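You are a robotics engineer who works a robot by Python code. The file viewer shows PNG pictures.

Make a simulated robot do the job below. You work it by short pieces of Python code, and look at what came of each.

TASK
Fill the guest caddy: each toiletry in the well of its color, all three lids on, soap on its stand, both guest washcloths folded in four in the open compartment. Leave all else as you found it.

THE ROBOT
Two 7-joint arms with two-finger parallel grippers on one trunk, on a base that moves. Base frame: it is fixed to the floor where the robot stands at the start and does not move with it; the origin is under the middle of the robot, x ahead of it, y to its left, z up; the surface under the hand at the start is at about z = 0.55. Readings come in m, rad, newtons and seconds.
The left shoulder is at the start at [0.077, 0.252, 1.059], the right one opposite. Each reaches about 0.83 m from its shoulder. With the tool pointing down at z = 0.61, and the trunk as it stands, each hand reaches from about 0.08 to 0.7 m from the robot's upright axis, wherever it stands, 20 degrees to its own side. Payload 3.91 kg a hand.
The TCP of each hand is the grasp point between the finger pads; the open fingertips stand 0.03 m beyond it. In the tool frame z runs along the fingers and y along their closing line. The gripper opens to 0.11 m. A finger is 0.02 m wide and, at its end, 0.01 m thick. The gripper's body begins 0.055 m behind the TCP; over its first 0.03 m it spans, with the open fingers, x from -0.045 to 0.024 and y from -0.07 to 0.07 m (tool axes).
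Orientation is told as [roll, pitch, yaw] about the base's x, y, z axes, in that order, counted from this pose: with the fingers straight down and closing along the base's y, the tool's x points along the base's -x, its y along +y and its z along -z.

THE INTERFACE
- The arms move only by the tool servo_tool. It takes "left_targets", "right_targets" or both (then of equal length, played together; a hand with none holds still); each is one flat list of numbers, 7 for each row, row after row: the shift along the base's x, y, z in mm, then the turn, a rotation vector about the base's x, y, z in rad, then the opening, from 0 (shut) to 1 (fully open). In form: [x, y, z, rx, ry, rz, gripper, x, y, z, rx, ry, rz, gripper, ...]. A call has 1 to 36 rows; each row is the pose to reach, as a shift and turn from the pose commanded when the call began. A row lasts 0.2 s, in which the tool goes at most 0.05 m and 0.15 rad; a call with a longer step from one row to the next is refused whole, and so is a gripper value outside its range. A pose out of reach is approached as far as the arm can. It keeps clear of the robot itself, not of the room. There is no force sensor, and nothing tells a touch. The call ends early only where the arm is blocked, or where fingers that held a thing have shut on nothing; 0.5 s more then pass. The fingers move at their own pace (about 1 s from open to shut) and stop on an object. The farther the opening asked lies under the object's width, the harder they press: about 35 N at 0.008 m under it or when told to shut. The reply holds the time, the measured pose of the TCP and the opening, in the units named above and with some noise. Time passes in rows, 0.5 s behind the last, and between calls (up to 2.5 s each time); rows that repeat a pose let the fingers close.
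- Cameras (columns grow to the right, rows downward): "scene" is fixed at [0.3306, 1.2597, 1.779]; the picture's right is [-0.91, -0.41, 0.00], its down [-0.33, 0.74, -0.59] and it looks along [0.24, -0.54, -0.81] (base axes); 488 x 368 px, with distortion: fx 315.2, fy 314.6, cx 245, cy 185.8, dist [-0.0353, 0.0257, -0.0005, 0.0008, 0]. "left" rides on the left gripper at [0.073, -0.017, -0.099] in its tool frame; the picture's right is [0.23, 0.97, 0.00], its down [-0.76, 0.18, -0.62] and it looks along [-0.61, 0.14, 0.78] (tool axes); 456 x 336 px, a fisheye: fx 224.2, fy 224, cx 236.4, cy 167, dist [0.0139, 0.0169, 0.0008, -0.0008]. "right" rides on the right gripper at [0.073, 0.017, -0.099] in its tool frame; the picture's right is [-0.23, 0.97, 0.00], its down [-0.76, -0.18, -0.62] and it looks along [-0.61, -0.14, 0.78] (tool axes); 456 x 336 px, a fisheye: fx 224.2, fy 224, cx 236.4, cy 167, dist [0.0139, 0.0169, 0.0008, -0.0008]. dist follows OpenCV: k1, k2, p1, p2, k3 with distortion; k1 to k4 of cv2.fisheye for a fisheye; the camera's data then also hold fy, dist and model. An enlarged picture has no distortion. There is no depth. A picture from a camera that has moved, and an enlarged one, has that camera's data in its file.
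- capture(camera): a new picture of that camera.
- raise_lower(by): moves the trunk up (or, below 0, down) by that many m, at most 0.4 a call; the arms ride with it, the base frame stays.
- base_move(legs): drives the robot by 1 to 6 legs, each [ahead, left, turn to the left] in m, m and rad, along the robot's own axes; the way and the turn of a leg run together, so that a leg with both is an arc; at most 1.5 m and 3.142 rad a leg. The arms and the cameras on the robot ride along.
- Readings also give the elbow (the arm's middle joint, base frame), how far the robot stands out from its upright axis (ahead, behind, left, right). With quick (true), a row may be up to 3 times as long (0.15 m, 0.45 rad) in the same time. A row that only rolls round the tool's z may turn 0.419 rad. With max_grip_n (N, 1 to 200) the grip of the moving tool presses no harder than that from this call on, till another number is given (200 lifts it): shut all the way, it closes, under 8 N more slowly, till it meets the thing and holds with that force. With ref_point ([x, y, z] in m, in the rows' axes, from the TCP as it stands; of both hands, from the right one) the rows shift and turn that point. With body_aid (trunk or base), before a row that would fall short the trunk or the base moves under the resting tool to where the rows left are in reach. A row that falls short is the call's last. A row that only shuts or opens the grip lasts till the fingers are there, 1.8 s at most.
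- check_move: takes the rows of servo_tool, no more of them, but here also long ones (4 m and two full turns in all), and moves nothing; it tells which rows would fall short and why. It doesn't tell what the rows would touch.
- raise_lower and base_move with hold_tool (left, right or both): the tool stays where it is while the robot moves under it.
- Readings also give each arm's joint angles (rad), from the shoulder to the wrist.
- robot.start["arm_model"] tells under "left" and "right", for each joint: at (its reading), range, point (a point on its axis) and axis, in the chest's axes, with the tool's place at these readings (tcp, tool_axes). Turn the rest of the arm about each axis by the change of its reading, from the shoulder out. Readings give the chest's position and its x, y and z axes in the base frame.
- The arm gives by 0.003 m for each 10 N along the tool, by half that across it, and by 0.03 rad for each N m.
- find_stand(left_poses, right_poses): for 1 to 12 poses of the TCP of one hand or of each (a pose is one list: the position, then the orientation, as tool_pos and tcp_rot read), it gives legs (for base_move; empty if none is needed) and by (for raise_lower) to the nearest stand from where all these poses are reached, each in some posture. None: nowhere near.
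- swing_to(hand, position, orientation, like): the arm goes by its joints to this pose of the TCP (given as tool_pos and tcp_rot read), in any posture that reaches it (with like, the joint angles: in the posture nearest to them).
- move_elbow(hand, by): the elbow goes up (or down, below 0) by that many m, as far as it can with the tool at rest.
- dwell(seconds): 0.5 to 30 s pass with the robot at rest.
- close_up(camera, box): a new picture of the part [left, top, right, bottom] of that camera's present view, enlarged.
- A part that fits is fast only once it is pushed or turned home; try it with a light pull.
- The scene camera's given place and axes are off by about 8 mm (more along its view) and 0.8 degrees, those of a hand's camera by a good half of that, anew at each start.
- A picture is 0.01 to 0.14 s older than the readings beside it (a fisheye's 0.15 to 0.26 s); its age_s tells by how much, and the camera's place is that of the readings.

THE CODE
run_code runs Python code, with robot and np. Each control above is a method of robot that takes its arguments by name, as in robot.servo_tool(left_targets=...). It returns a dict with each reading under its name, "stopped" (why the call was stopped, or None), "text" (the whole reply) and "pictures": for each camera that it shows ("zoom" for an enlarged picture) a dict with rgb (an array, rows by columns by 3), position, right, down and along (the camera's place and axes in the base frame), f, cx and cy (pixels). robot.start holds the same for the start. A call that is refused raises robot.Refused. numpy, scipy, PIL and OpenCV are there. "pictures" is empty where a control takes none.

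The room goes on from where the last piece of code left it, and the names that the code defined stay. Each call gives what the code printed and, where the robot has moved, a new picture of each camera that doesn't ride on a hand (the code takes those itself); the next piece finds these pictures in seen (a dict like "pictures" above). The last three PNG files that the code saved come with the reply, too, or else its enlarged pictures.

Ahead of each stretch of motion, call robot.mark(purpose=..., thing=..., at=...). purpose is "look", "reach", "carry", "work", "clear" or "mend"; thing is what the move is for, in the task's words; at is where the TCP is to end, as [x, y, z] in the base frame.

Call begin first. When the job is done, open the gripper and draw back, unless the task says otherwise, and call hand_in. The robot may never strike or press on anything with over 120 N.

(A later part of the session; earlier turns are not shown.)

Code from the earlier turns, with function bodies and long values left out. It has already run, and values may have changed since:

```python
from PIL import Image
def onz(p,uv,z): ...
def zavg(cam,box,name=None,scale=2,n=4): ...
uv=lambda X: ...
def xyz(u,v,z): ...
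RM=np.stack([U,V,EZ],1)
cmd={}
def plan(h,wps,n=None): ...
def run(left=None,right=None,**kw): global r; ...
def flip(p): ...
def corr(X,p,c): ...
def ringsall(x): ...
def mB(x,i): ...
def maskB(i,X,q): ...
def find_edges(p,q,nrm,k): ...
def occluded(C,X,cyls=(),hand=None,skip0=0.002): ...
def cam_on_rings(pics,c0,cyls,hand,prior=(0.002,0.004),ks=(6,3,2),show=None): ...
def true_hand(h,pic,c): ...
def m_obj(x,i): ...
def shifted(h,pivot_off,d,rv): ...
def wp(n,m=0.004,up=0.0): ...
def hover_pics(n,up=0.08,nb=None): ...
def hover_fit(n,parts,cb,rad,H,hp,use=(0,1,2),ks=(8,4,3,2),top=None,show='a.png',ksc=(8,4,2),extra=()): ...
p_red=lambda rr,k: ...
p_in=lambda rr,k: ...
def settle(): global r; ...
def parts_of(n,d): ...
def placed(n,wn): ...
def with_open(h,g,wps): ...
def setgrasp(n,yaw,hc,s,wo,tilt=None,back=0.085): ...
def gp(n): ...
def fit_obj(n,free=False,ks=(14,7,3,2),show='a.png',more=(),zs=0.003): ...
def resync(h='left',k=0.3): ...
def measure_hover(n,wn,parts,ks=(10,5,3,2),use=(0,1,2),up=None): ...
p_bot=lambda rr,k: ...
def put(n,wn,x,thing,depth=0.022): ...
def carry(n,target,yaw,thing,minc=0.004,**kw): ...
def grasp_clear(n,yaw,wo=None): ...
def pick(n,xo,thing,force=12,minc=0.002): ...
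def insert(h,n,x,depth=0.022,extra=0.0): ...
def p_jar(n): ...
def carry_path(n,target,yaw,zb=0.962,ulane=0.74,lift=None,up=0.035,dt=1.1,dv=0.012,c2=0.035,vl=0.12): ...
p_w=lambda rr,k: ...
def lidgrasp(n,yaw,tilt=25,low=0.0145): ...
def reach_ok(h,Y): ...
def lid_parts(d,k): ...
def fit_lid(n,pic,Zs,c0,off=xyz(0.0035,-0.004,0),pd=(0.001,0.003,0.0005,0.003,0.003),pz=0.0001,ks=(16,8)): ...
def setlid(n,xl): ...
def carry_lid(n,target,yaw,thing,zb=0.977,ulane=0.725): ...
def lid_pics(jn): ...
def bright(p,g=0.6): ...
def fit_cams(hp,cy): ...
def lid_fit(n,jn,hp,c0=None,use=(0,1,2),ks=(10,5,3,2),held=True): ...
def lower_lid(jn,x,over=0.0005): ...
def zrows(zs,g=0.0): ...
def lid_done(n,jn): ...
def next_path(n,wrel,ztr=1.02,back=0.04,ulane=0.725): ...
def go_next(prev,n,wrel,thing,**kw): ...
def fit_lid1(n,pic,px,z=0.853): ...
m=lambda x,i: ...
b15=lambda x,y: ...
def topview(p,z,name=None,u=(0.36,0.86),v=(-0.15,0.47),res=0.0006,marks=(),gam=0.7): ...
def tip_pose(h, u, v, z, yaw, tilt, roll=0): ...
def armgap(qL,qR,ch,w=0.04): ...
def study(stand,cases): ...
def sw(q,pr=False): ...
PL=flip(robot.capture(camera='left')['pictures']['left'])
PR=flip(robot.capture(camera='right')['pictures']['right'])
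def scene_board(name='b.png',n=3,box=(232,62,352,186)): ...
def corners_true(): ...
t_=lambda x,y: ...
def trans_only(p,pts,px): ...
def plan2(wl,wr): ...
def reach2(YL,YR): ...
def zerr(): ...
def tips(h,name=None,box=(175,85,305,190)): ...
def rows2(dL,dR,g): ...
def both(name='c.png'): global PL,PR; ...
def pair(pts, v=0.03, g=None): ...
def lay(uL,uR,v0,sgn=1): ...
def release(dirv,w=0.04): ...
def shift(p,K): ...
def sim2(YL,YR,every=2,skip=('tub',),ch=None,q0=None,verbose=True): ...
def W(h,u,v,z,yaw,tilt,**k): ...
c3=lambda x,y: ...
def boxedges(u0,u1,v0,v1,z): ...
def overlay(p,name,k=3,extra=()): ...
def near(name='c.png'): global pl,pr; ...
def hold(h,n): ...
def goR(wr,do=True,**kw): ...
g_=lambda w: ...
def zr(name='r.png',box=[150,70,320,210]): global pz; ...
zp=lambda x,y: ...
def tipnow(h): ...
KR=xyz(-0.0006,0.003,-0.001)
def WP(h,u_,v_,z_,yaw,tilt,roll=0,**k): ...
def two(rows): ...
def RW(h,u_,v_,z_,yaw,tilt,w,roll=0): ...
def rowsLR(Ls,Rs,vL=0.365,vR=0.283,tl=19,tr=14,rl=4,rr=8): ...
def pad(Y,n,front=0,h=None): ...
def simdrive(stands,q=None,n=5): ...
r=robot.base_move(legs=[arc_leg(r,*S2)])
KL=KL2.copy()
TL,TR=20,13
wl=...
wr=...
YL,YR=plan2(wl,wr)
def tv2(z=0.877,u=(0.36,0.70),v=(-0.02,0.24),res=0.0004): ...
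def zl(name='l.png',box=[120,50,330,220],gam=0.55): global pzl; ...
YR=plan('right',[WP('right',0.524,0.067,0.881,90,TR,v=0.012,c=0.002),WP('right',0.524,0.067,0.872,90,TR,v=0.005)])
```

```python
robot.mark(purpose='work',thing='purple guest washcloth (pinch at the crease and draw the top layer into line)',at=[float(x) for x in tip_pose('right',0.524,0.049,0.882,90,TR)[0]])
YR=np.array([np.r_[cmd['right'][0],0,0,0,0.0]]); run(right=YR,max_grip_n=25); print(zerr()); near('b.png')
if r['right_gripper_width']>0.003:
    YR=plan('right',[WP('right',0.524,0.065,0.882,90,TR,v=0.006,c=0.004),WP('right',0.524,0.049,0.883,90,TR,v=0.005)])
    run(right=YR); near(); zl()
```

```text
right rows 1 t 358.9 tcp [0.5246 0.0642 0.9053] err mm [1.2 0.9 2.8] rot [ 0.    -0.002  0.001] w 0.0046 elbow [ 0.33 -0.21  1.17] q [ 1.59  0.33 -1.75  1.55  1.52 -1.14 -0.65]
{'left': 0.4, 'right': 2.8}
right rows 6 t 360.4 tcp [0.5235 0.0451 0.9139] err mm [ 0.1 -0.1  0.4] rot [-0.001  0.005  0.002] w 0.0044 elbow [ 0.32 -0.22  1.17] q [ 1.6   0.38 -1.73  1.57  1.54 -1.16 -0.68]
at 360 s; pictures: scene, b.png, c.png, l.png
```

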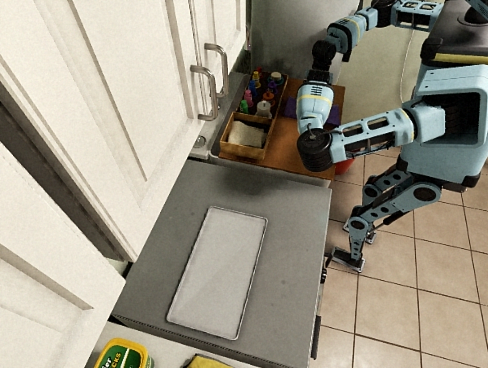

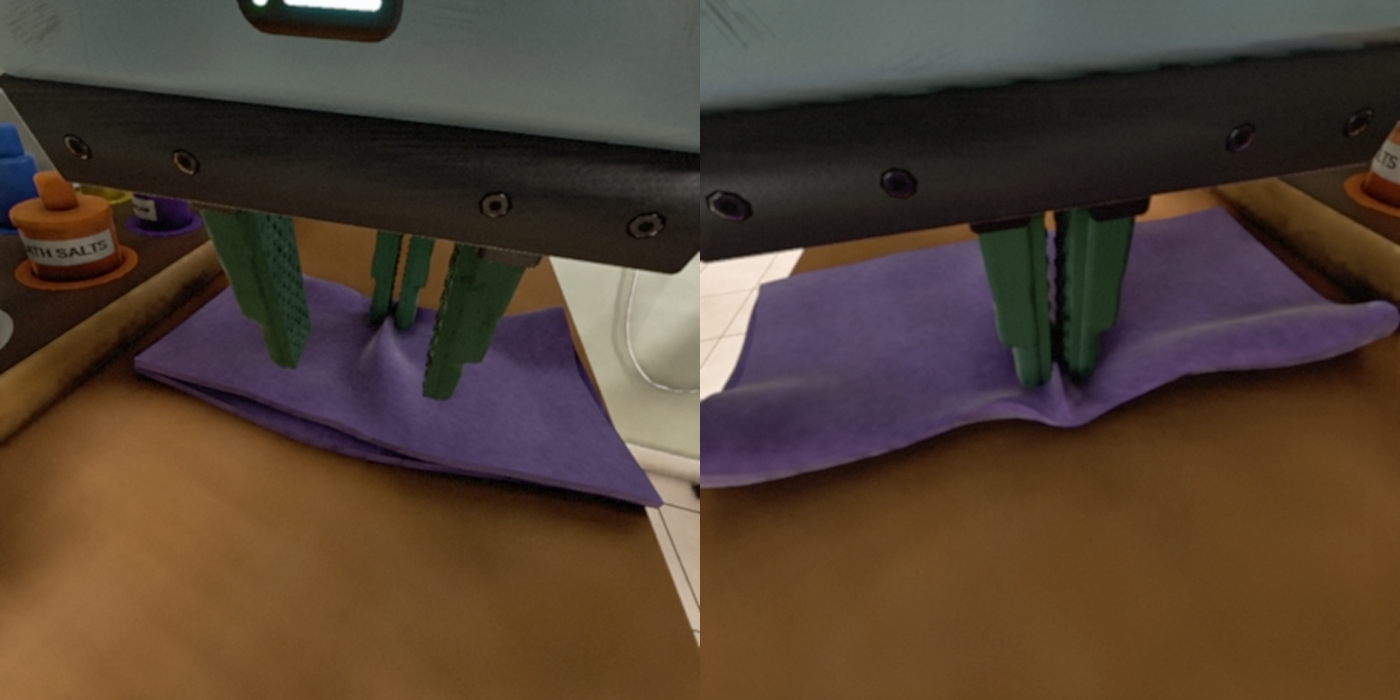

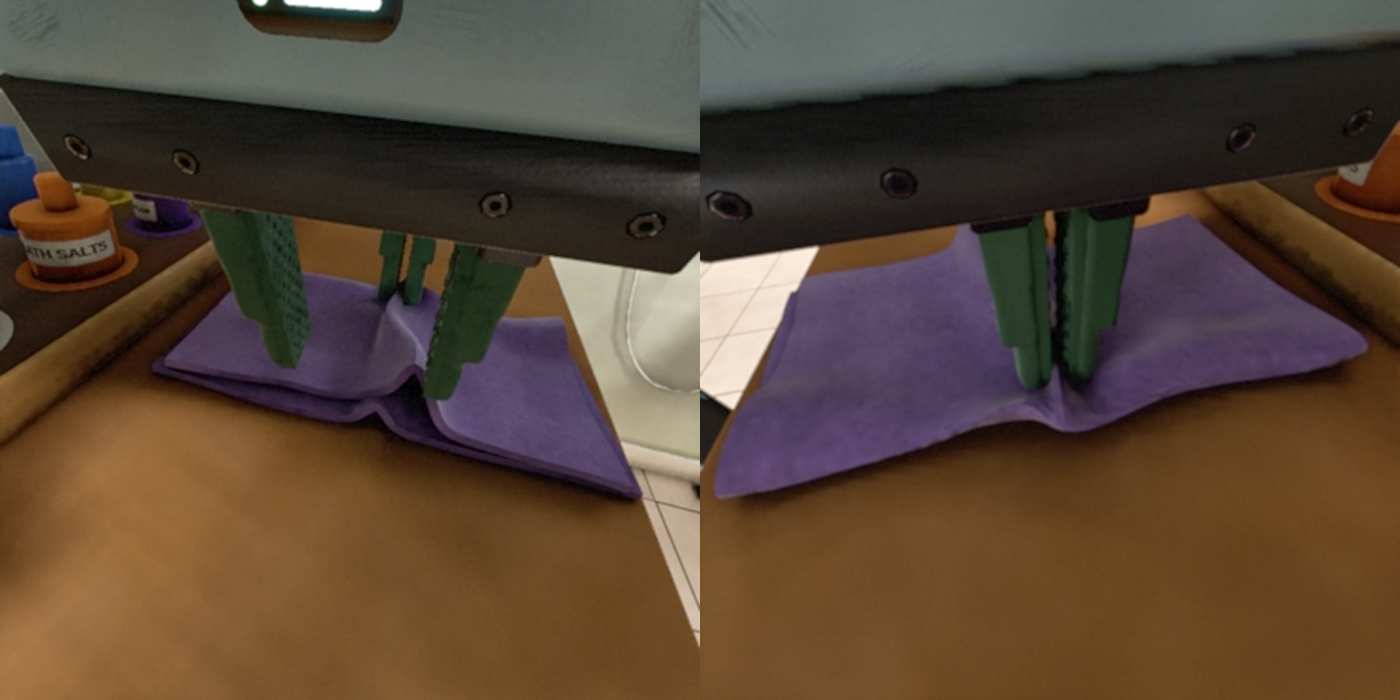

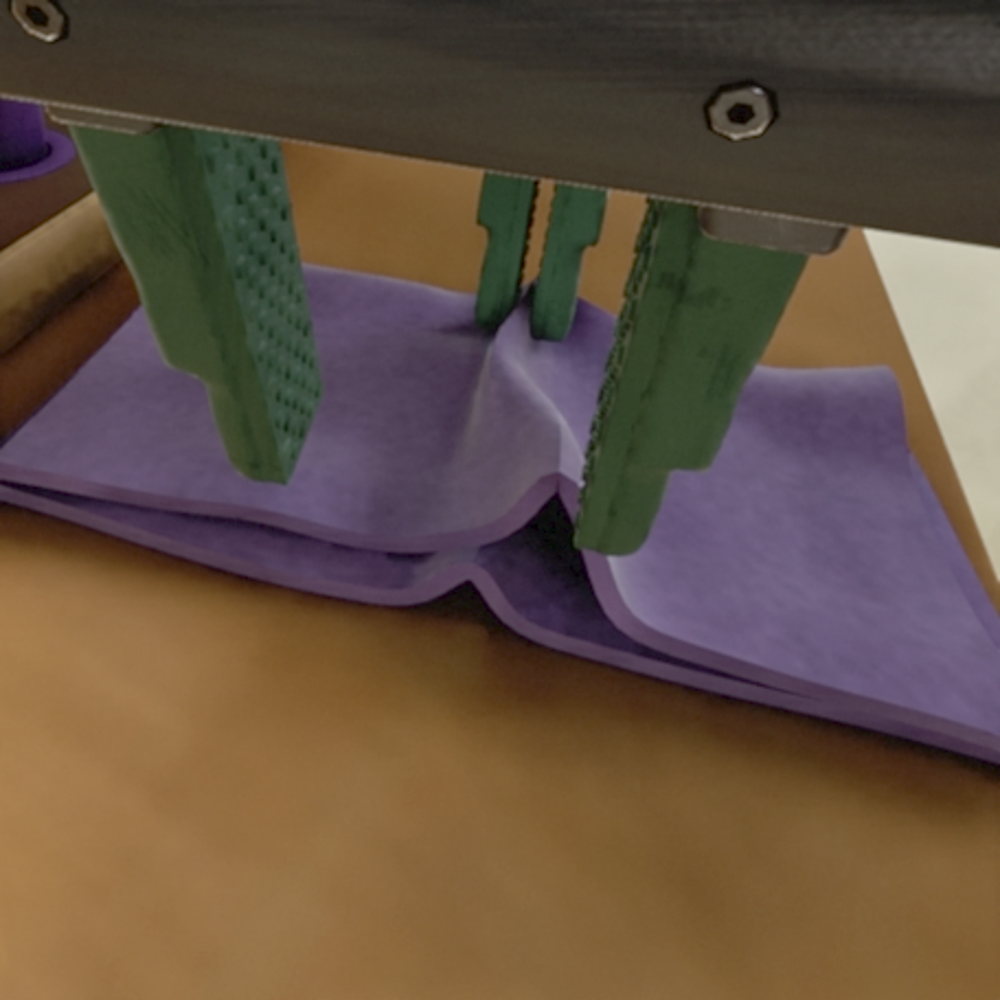

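```python
both(); tv2(z=0.874,v=(0.02,0.22),res=0.00033,u=(0.38,0.67))
Z=shift(pzl,KL)
for nm,p,zs in (('low apex',(470,570),(0.88,0.885)),('low foot far',(400,600),(0.871,)),('low foot near',(540,640),(0.871,)),('top apex',(558,485),(0.89,0.895,0.90)),('top foot far',(430,550),(0.875,0.88)),('top foot near',(660,655),(0.875,)),('low edge',(640,668),(0.871,))):
    print(nm,[uv(onz(Z,zp(*p),z)).round(3).tolist() for z in zs])
```

```text
low apex [[0.515, 0.152, 0.88], [0.515, 0.157, 0.885]]
low foot far [[0.528, 0.156, 0.871]]
low foot near [[0.499, 0.158, 0.871]]
top apex [[0.501, 0.133, 0.89], [0.501, 0.139, 0.895], [0.501, 0.145, 0.9]]
top foot far [[0.525, 0.144, 0.875], [0.524, 0.149, 0.88]]
top foot near [[0.476, 0.158, 0.875]]
low edge [[0.479, 0.159, 0.871]]
at 360 s; pictures: c.png, t.png
```

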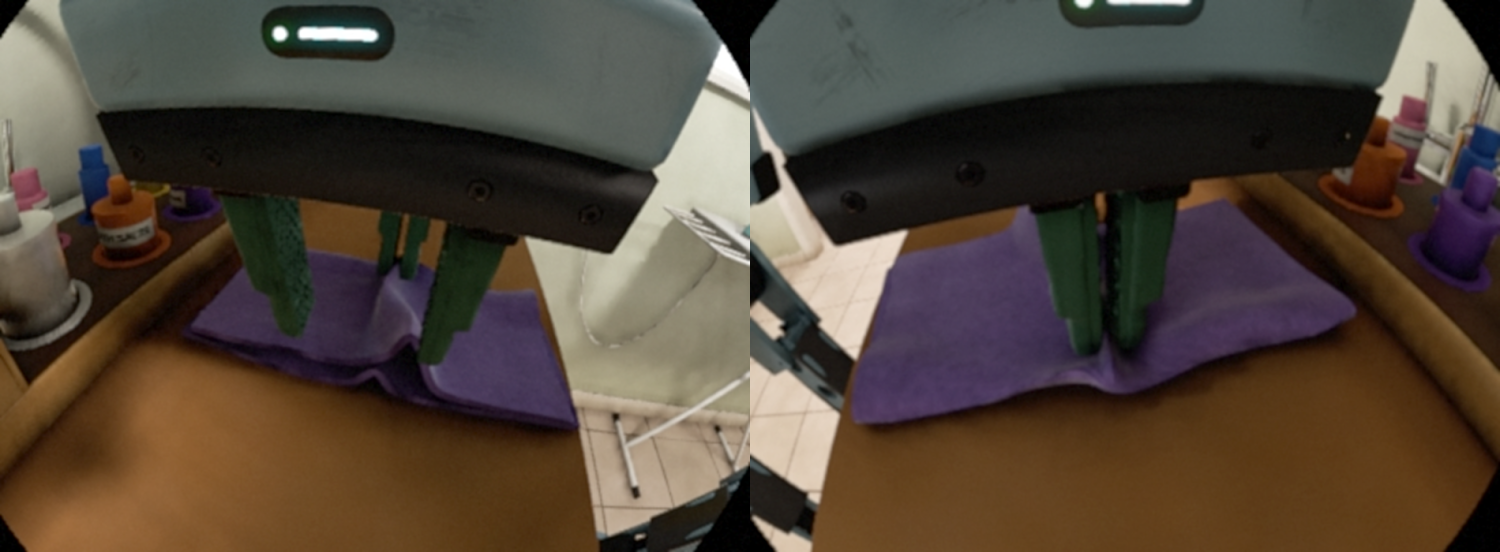

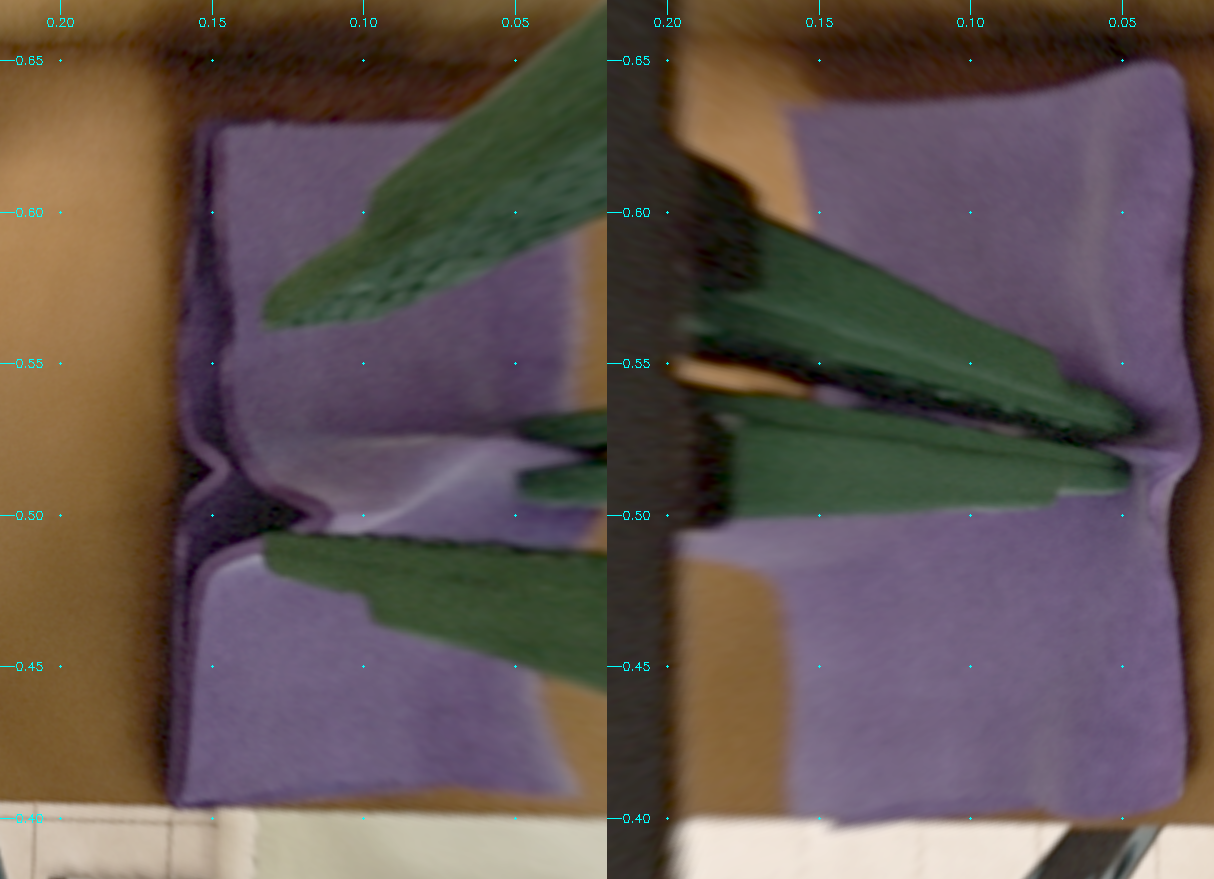

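```python
print((tip_pose('left',0.5,0.1,0.9,-90,TL,3.5)[1][:,2]@RM).round(3))
wl=[WP('left',0.512,0.148,0.895,-90,TL,3.5,v=0.012,c=0.006,g=g_(0.052)),WP('left',0.5125,0.1445,0.881,-90,TL,3.5,v=0.008,c=0.002),WP('left',0.5125,0.1445,0.8745,-90,TL,3.5,v=0.004)]
YL=plan('left',wl); YL[:,6]=g_(0.052); sim2(YL,hold('right',len(YL)),20)
robot.mark(purpose='reach',thing='purple guest washcloth (both layers at the free edge)',at=[float(x) for x in YL[-1,:3]])
run(left=YL); print(zerr()); near(); zl(box=[150,70,310,210])
```

```text
[-0.057 -0.342 -0.938]
6 [0.516 0.148 0.918] [0.523 0.045 0.913] gap 0.048 e 0.000 0.000 [ 1.3  0.6 -1.4  1.9  1.2 -1.2 -0. ] [ 1.6  0.4 -1.7  1.6  1.5 -1.2 -0.7]
min gap 0.048 L [('comp', 0.087), ('deck', 0.087), ('wlid', 0.098), ('wjar', 0.1)] R [('heater', 0.058), ('ctrl', 0.06), ('deck', 0.085), ('plid', 0.103)]
left rows 7 t 362.1 tcp [0.517  0.1476 0.9189] err mm [ 0.8 -0.2  0.6] rot [ 0.002 -0.002  0.001] w 0.0517 elbow [0.49 0.52 1.1 ] q [ 1.28  0.58 -1.38  1.88  1.21 -1.25 -0.02]
{'left': 0.6, 'right': 0.2}
at 362 s; pictures: scene, c.png, l.png
```

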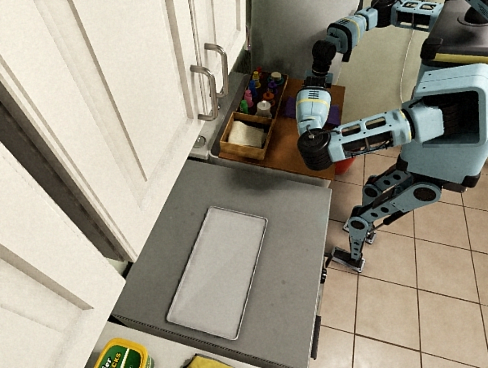

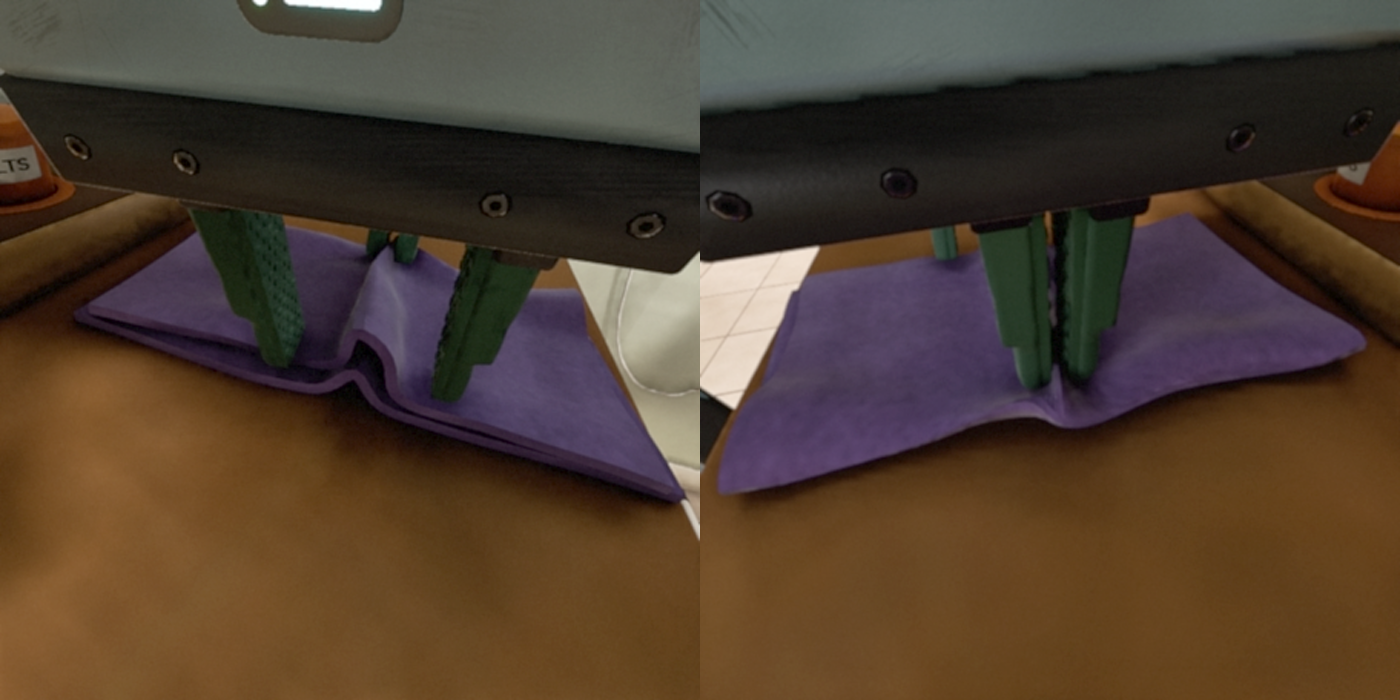

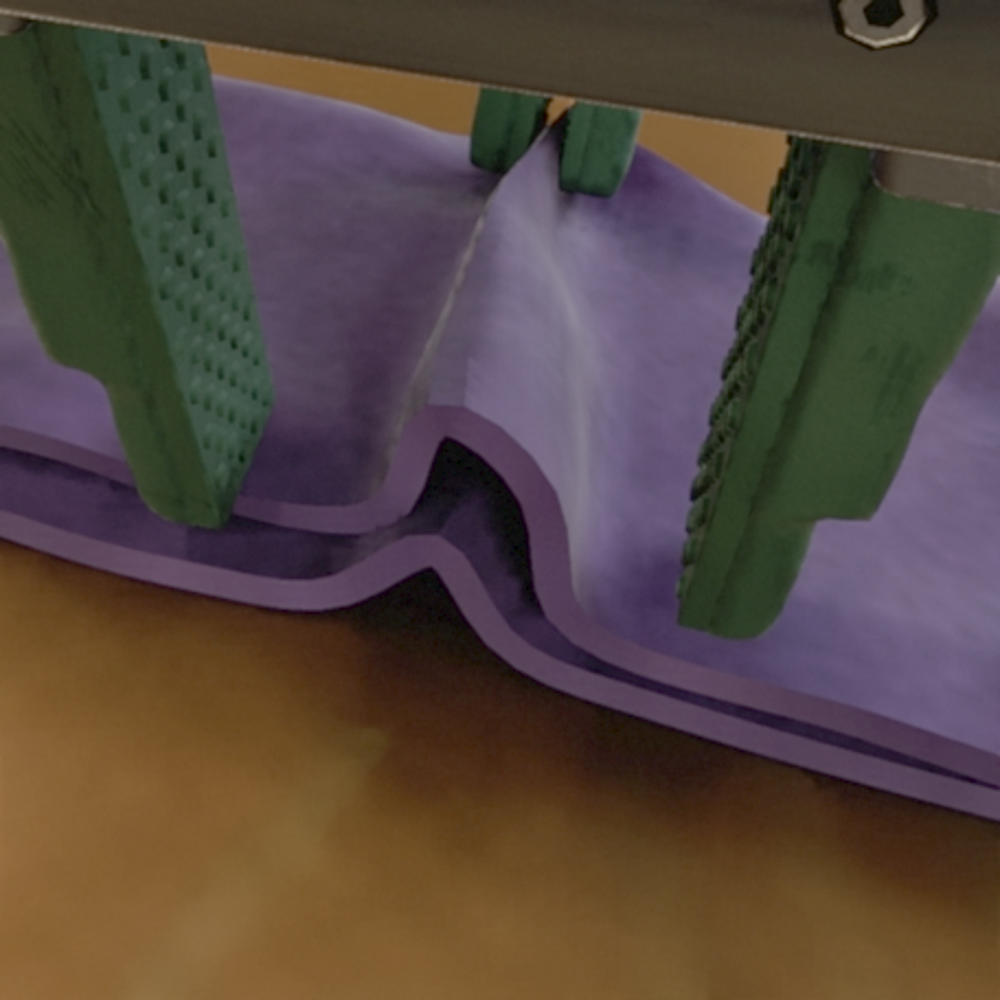

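```python
YL=np.array([RW('left',0.5125,0.1468,0.8745,-90,TL,0.052,3.5),RW('left',0.5125,0.147,0.871,-90,TL,0.052,3.5)])
robot.mark(purpose='work',thing='purple guest washcloth (pinch both layers)',at=[float(x) for x in tip_pose('left',0.493,0.147,0.874,-90,TL,0)[0]])
run(left=YL); print(zerr()); zl(box=[150,70,310,210])
```

```text
left rows 2 t 362.8 tcp [0.5164 0.1499 0.9159] err mm [ 0.2 -0.3  1.1] rot [-0.    -0.002 -0.001] w 0.0517 elbow [0.49 0.52 1.1 ] q [ 1.27  0.59 -1.38  1.88  1.2  -1.25 -0.03]
{'left': 1.1, 'right': 0.3}
at 363 s; pictures: scene, l.png
```

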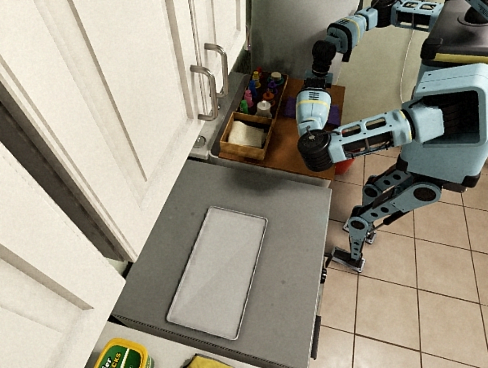

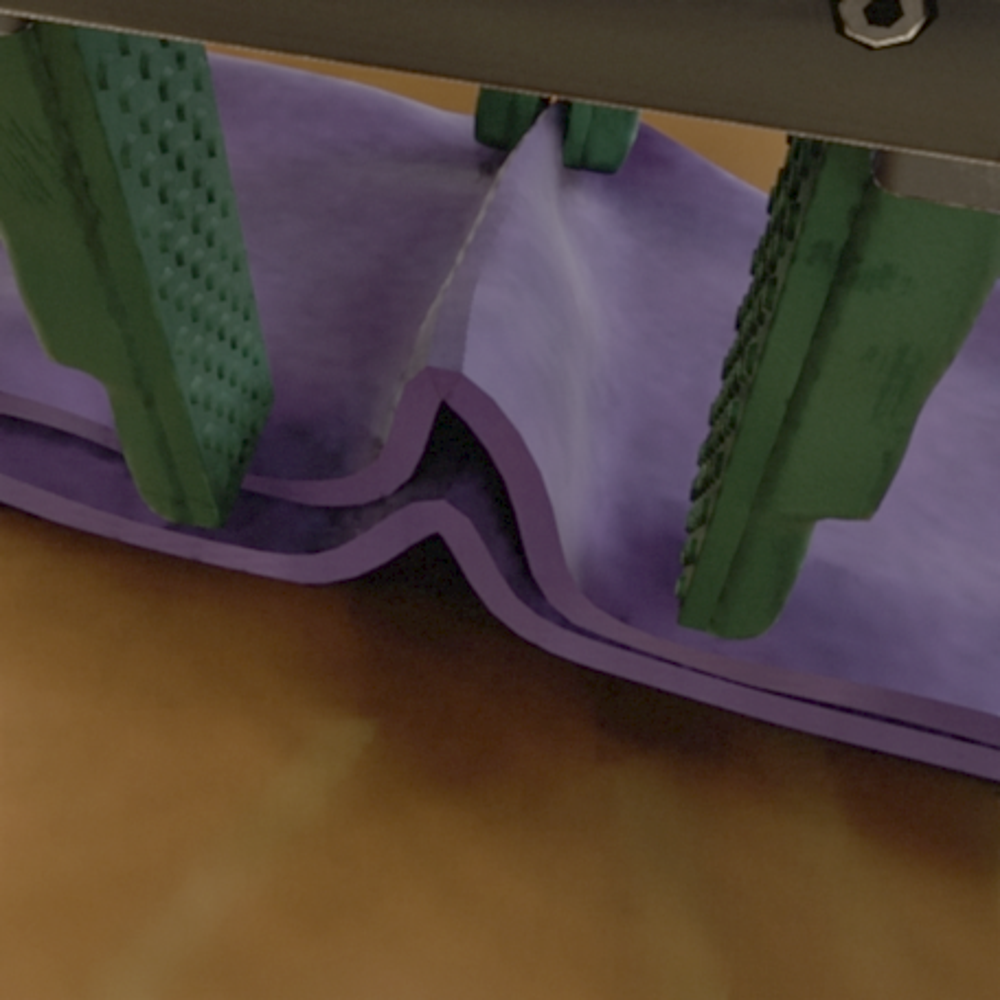

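```python
ws=[0.052,0.047,0.042,0.037,0.032,0.027,0.022]
YL=np.array([RW('left',0.4865+w/2,0.147,0.8692,-90,TL,w,3.5) for w in ws]); run(left=YL); print(zerr()); zl(box=[150,70,310,210]); near()
```

```text
left rows 7 t 364.5 tcp [0.5032 0.1507 0.9139] err mm [2.  0.5 0.9] rot [-0.003 -0.007  0.001] w 0.0216 elbow [0.49 0.52 1.1 ] q [ 1.26  0.6  -1.39  1.93  1.17 -1.25  0.01]
{'left': 0.9, 'right': 0.2}
at 365 s; pictures: scene, l.png, c.png
```

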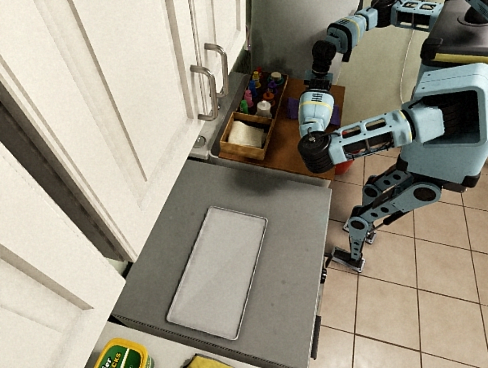

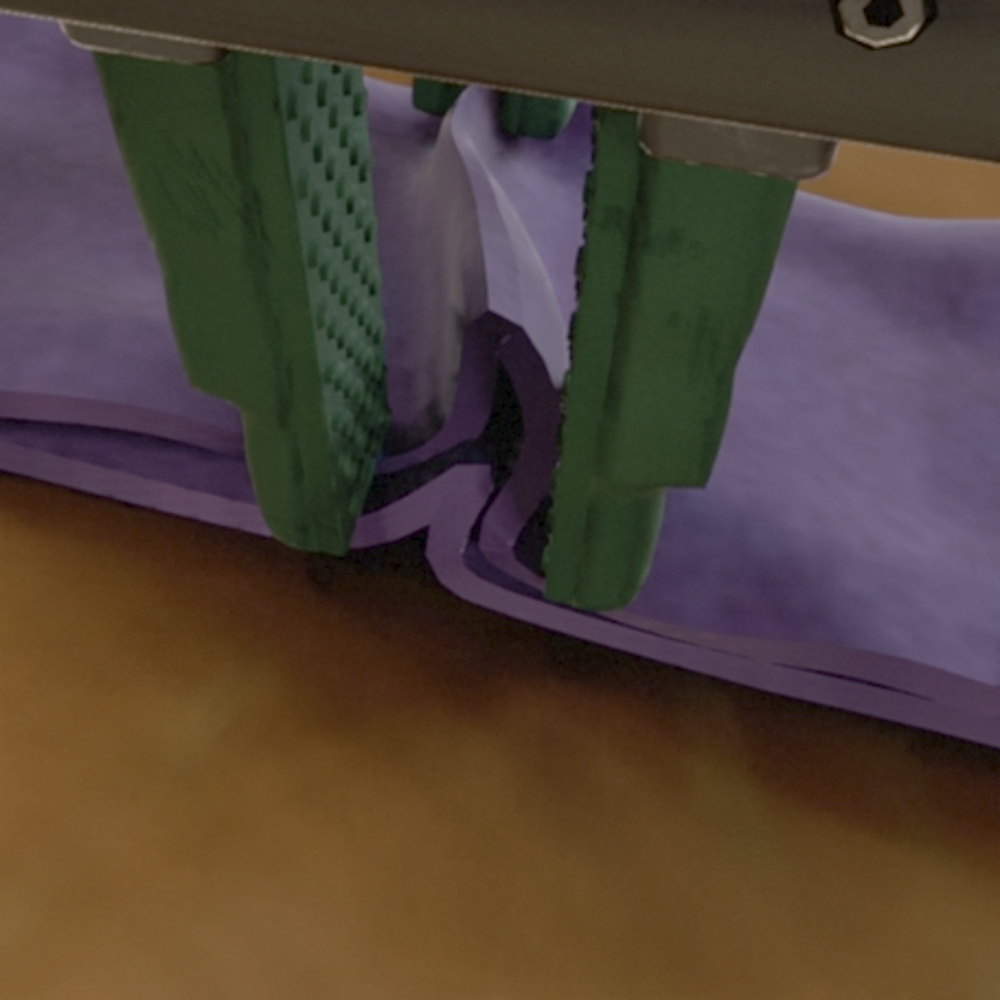

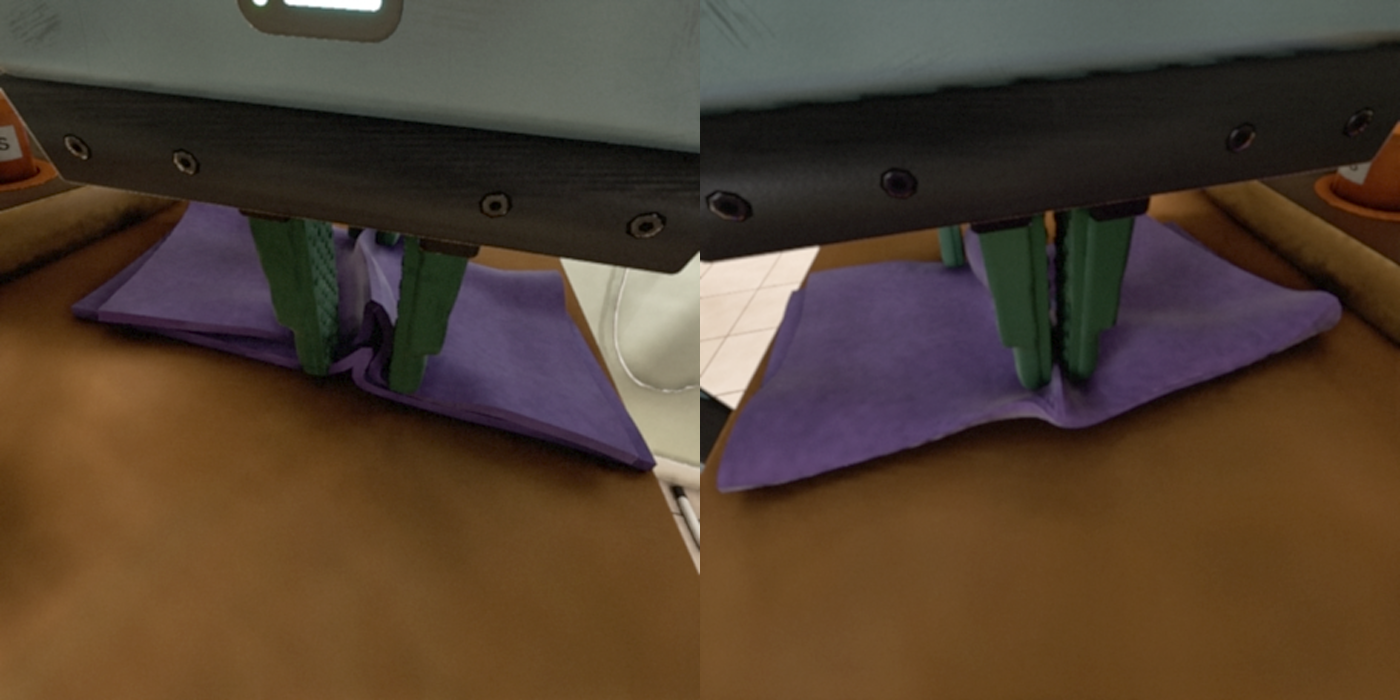

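```python
u0=0.4865+0.011
YL=np.array([RW('left',u0+0.001,0.147,0.876,-90,TL,0.024,3.5),RW('left',u0+0.002,0.1415,0.877,-90,TL,0.026,3.5),RW('left',u0+0.002,0.1405,0.874,-90,TL,0.026,3.5),RW('left',u0+0.002,0.1405,0.8695,-90,TL,0.026,3.5)])
run(left=YL); print(zerr()); zl(box=[150,70,310,210])
```

```text
left rows 4 t 365.6 tcp [0.5037 0.1435 0.9151] err mm [ 0.5 -0.2  1.8] rot [0.001 0.003 0.001] w 0.0255 elbow [0.49 0.52 1.1 ] q [ 1.26  0.57 -1.39  1.9   1.18 -1.26  0.01]
{'left': 1.8, 'right': 0.6}
at 366 s; pictures: scene, l.png
```

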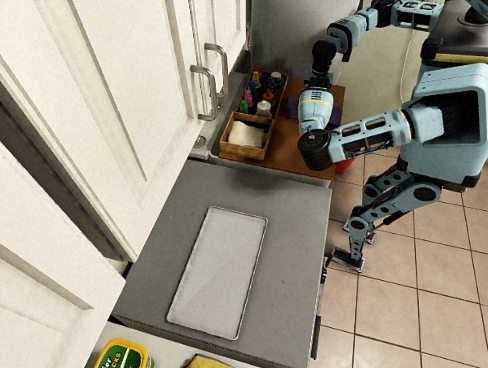

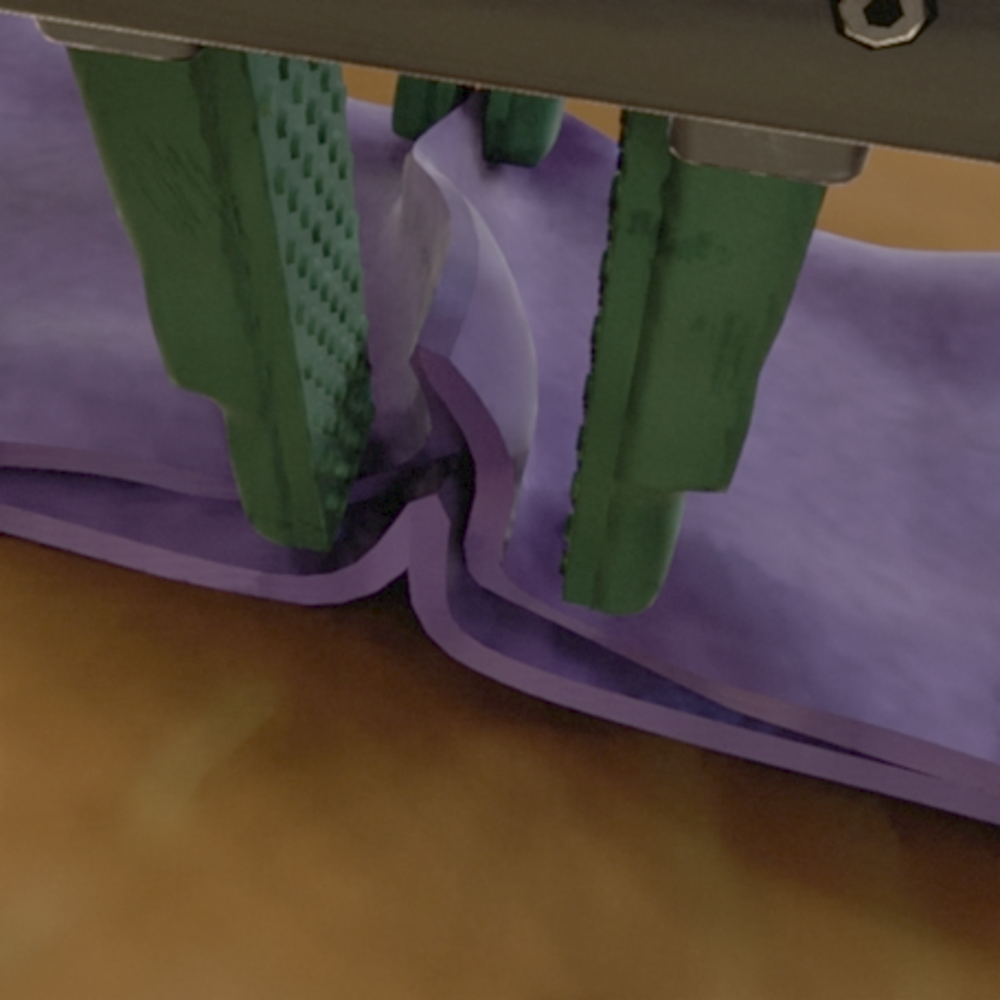

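```python
YL=np.array([RW('left',u0+0.001,0.1405,0.8695,-90,TL,0.02,3.5),RW('left',u0,0.1405,0.8698,-90,TL,0.014,3.5),RW('left',u0,0.1405,0.8698,-90,TL,0.0,3.5)])
run(left=YL,max_grip_n=25); print(zerr()); zl(box=[150,70,310,210]); near()
```

```text
left rows 3 t 366.9 tcp [0.5019 0.1438 0.9152] err mm [0.7 0.1 1.6] rot [ 0.002 -0.005  0.006] w 0.0067 elbow [0.49 0.52 1.1 ] q [ 1.26  0.57 -1.39  1.92  1.17 -1.26  0.03]
{'left': 1.6, 'right': 0.2}
at 367 s; pictures: scene, l.png, c.png
```

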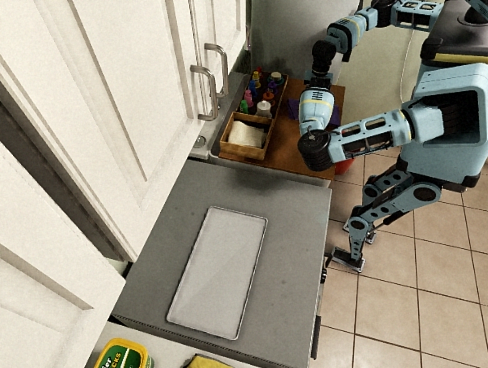

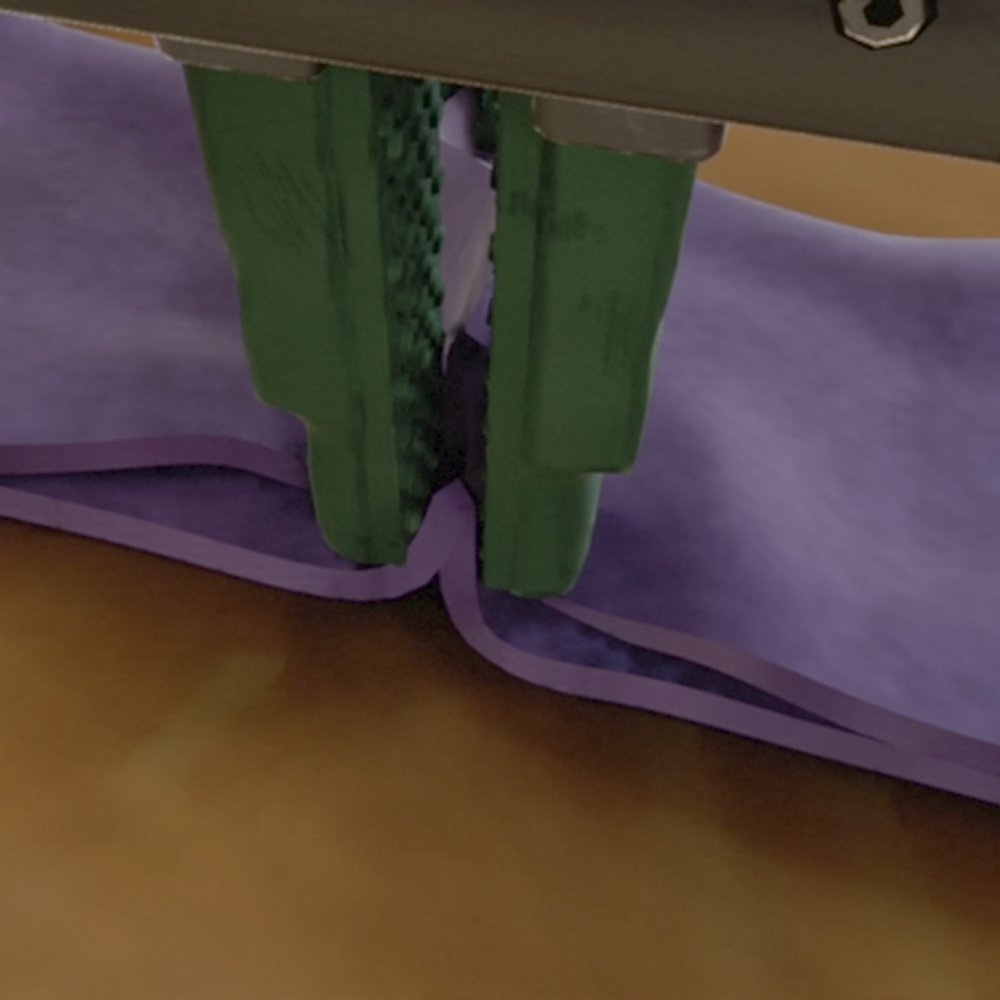

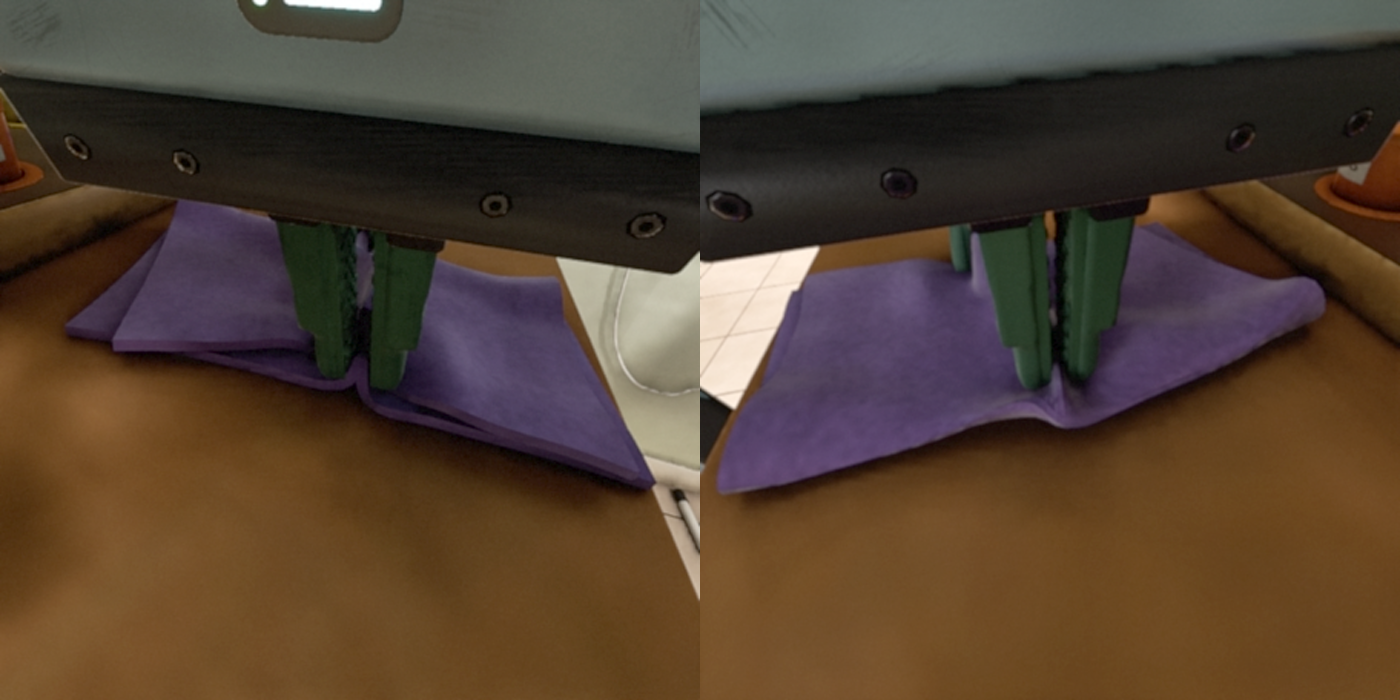

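```python
KL=xyz(0.002,-0.007,0.0092)   # contact showed 3 mm less in this posture
print(tipnow('left'),tipnow('right'))
rows=[((0.505,0.141,0.905,TL,-1),(0.519,0.049,0.919,TR,0),dict(v=0.012,c=0.02)),((0.512,0.142,0.985,TL,0),(0.513,0.049,1.0,TR,0),dict(v=0.018))]
YL,YR=two(rows); sim2(YL,YR,3)
if reach2(YL,YR):
    robot.mark(purpose='carry',thing='purple guest washcloth (lift by its middle line)',at=[float(x) for x in YL[-1,:3]])
    run(left=YL,right=YR); both(); near('t.png'); zl(box=[150,70,310,210])
```

```text
[0.4975 0.1405 0.8728] [0.524 0.049 0.883]
2 [0.506 0.144 0.942] [0.519 0.045 0.943] gap 0.044 e 0.000 0.000 [ 1.3  0.6 -1.4  2.   1.2 -1.3  0. ] [ 1.6  0.4 -1.7  1.6  1.6 -1.2 -0.6]
5 [0.511 0.145 0.987] [0.515 0.045 0.99 ] gap 0.045 e 0.000 0.000 [ 1.4  0.6 -1.3  2.   1.2 -1.4  0.1] [ 1.7  0.4 -1.7  1.7  1.6 -1.3 -0.6]
8 [0.514 0.145 1.026] [0.512 0.045 1.03 ] gap 0.046 e 0.000 0.000 [ 1.4  0.6 -1.3  2.   1.3 -1.4  0.1] [ 1.8  0.4 -1.6  1.7  1.7 -1.3 -0.6]
min gap 0.044 L [('deck', 0.1), ('comp', 0.101), ('wlid', 0.112), ('wjar', 0.114)] R [('ctrl', 0.047), ('heater', 0.056), ('deck', 0.09), ('plid', 0.105)]
left rows 9 t 369.2 tcp [0.5148 0.1457 1.0259] err mm [0.8 0.5 0.1] rot [ 0.001  0.007 -0.   ] w 0.0067 elbow [0.51 0.51 1.15] q [ 1.45  0.58 -1.28  2.    1.33 -1.43  0.08]
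right rows 9 t 369.2 tcp [0.5126 0.0447 1.0303] err mm [ 0.2 -0.5 -0.2] rot [ 0.001  0.006 -0.002] w 0.0044 elbow [ 0.32 -0.24  1.23] q [ 1.77  0.43 -1.62  1.72  1.68 -1.33 -0.6 ]
at 371 s; pictures: scene, c.png, t.png, l.png
```

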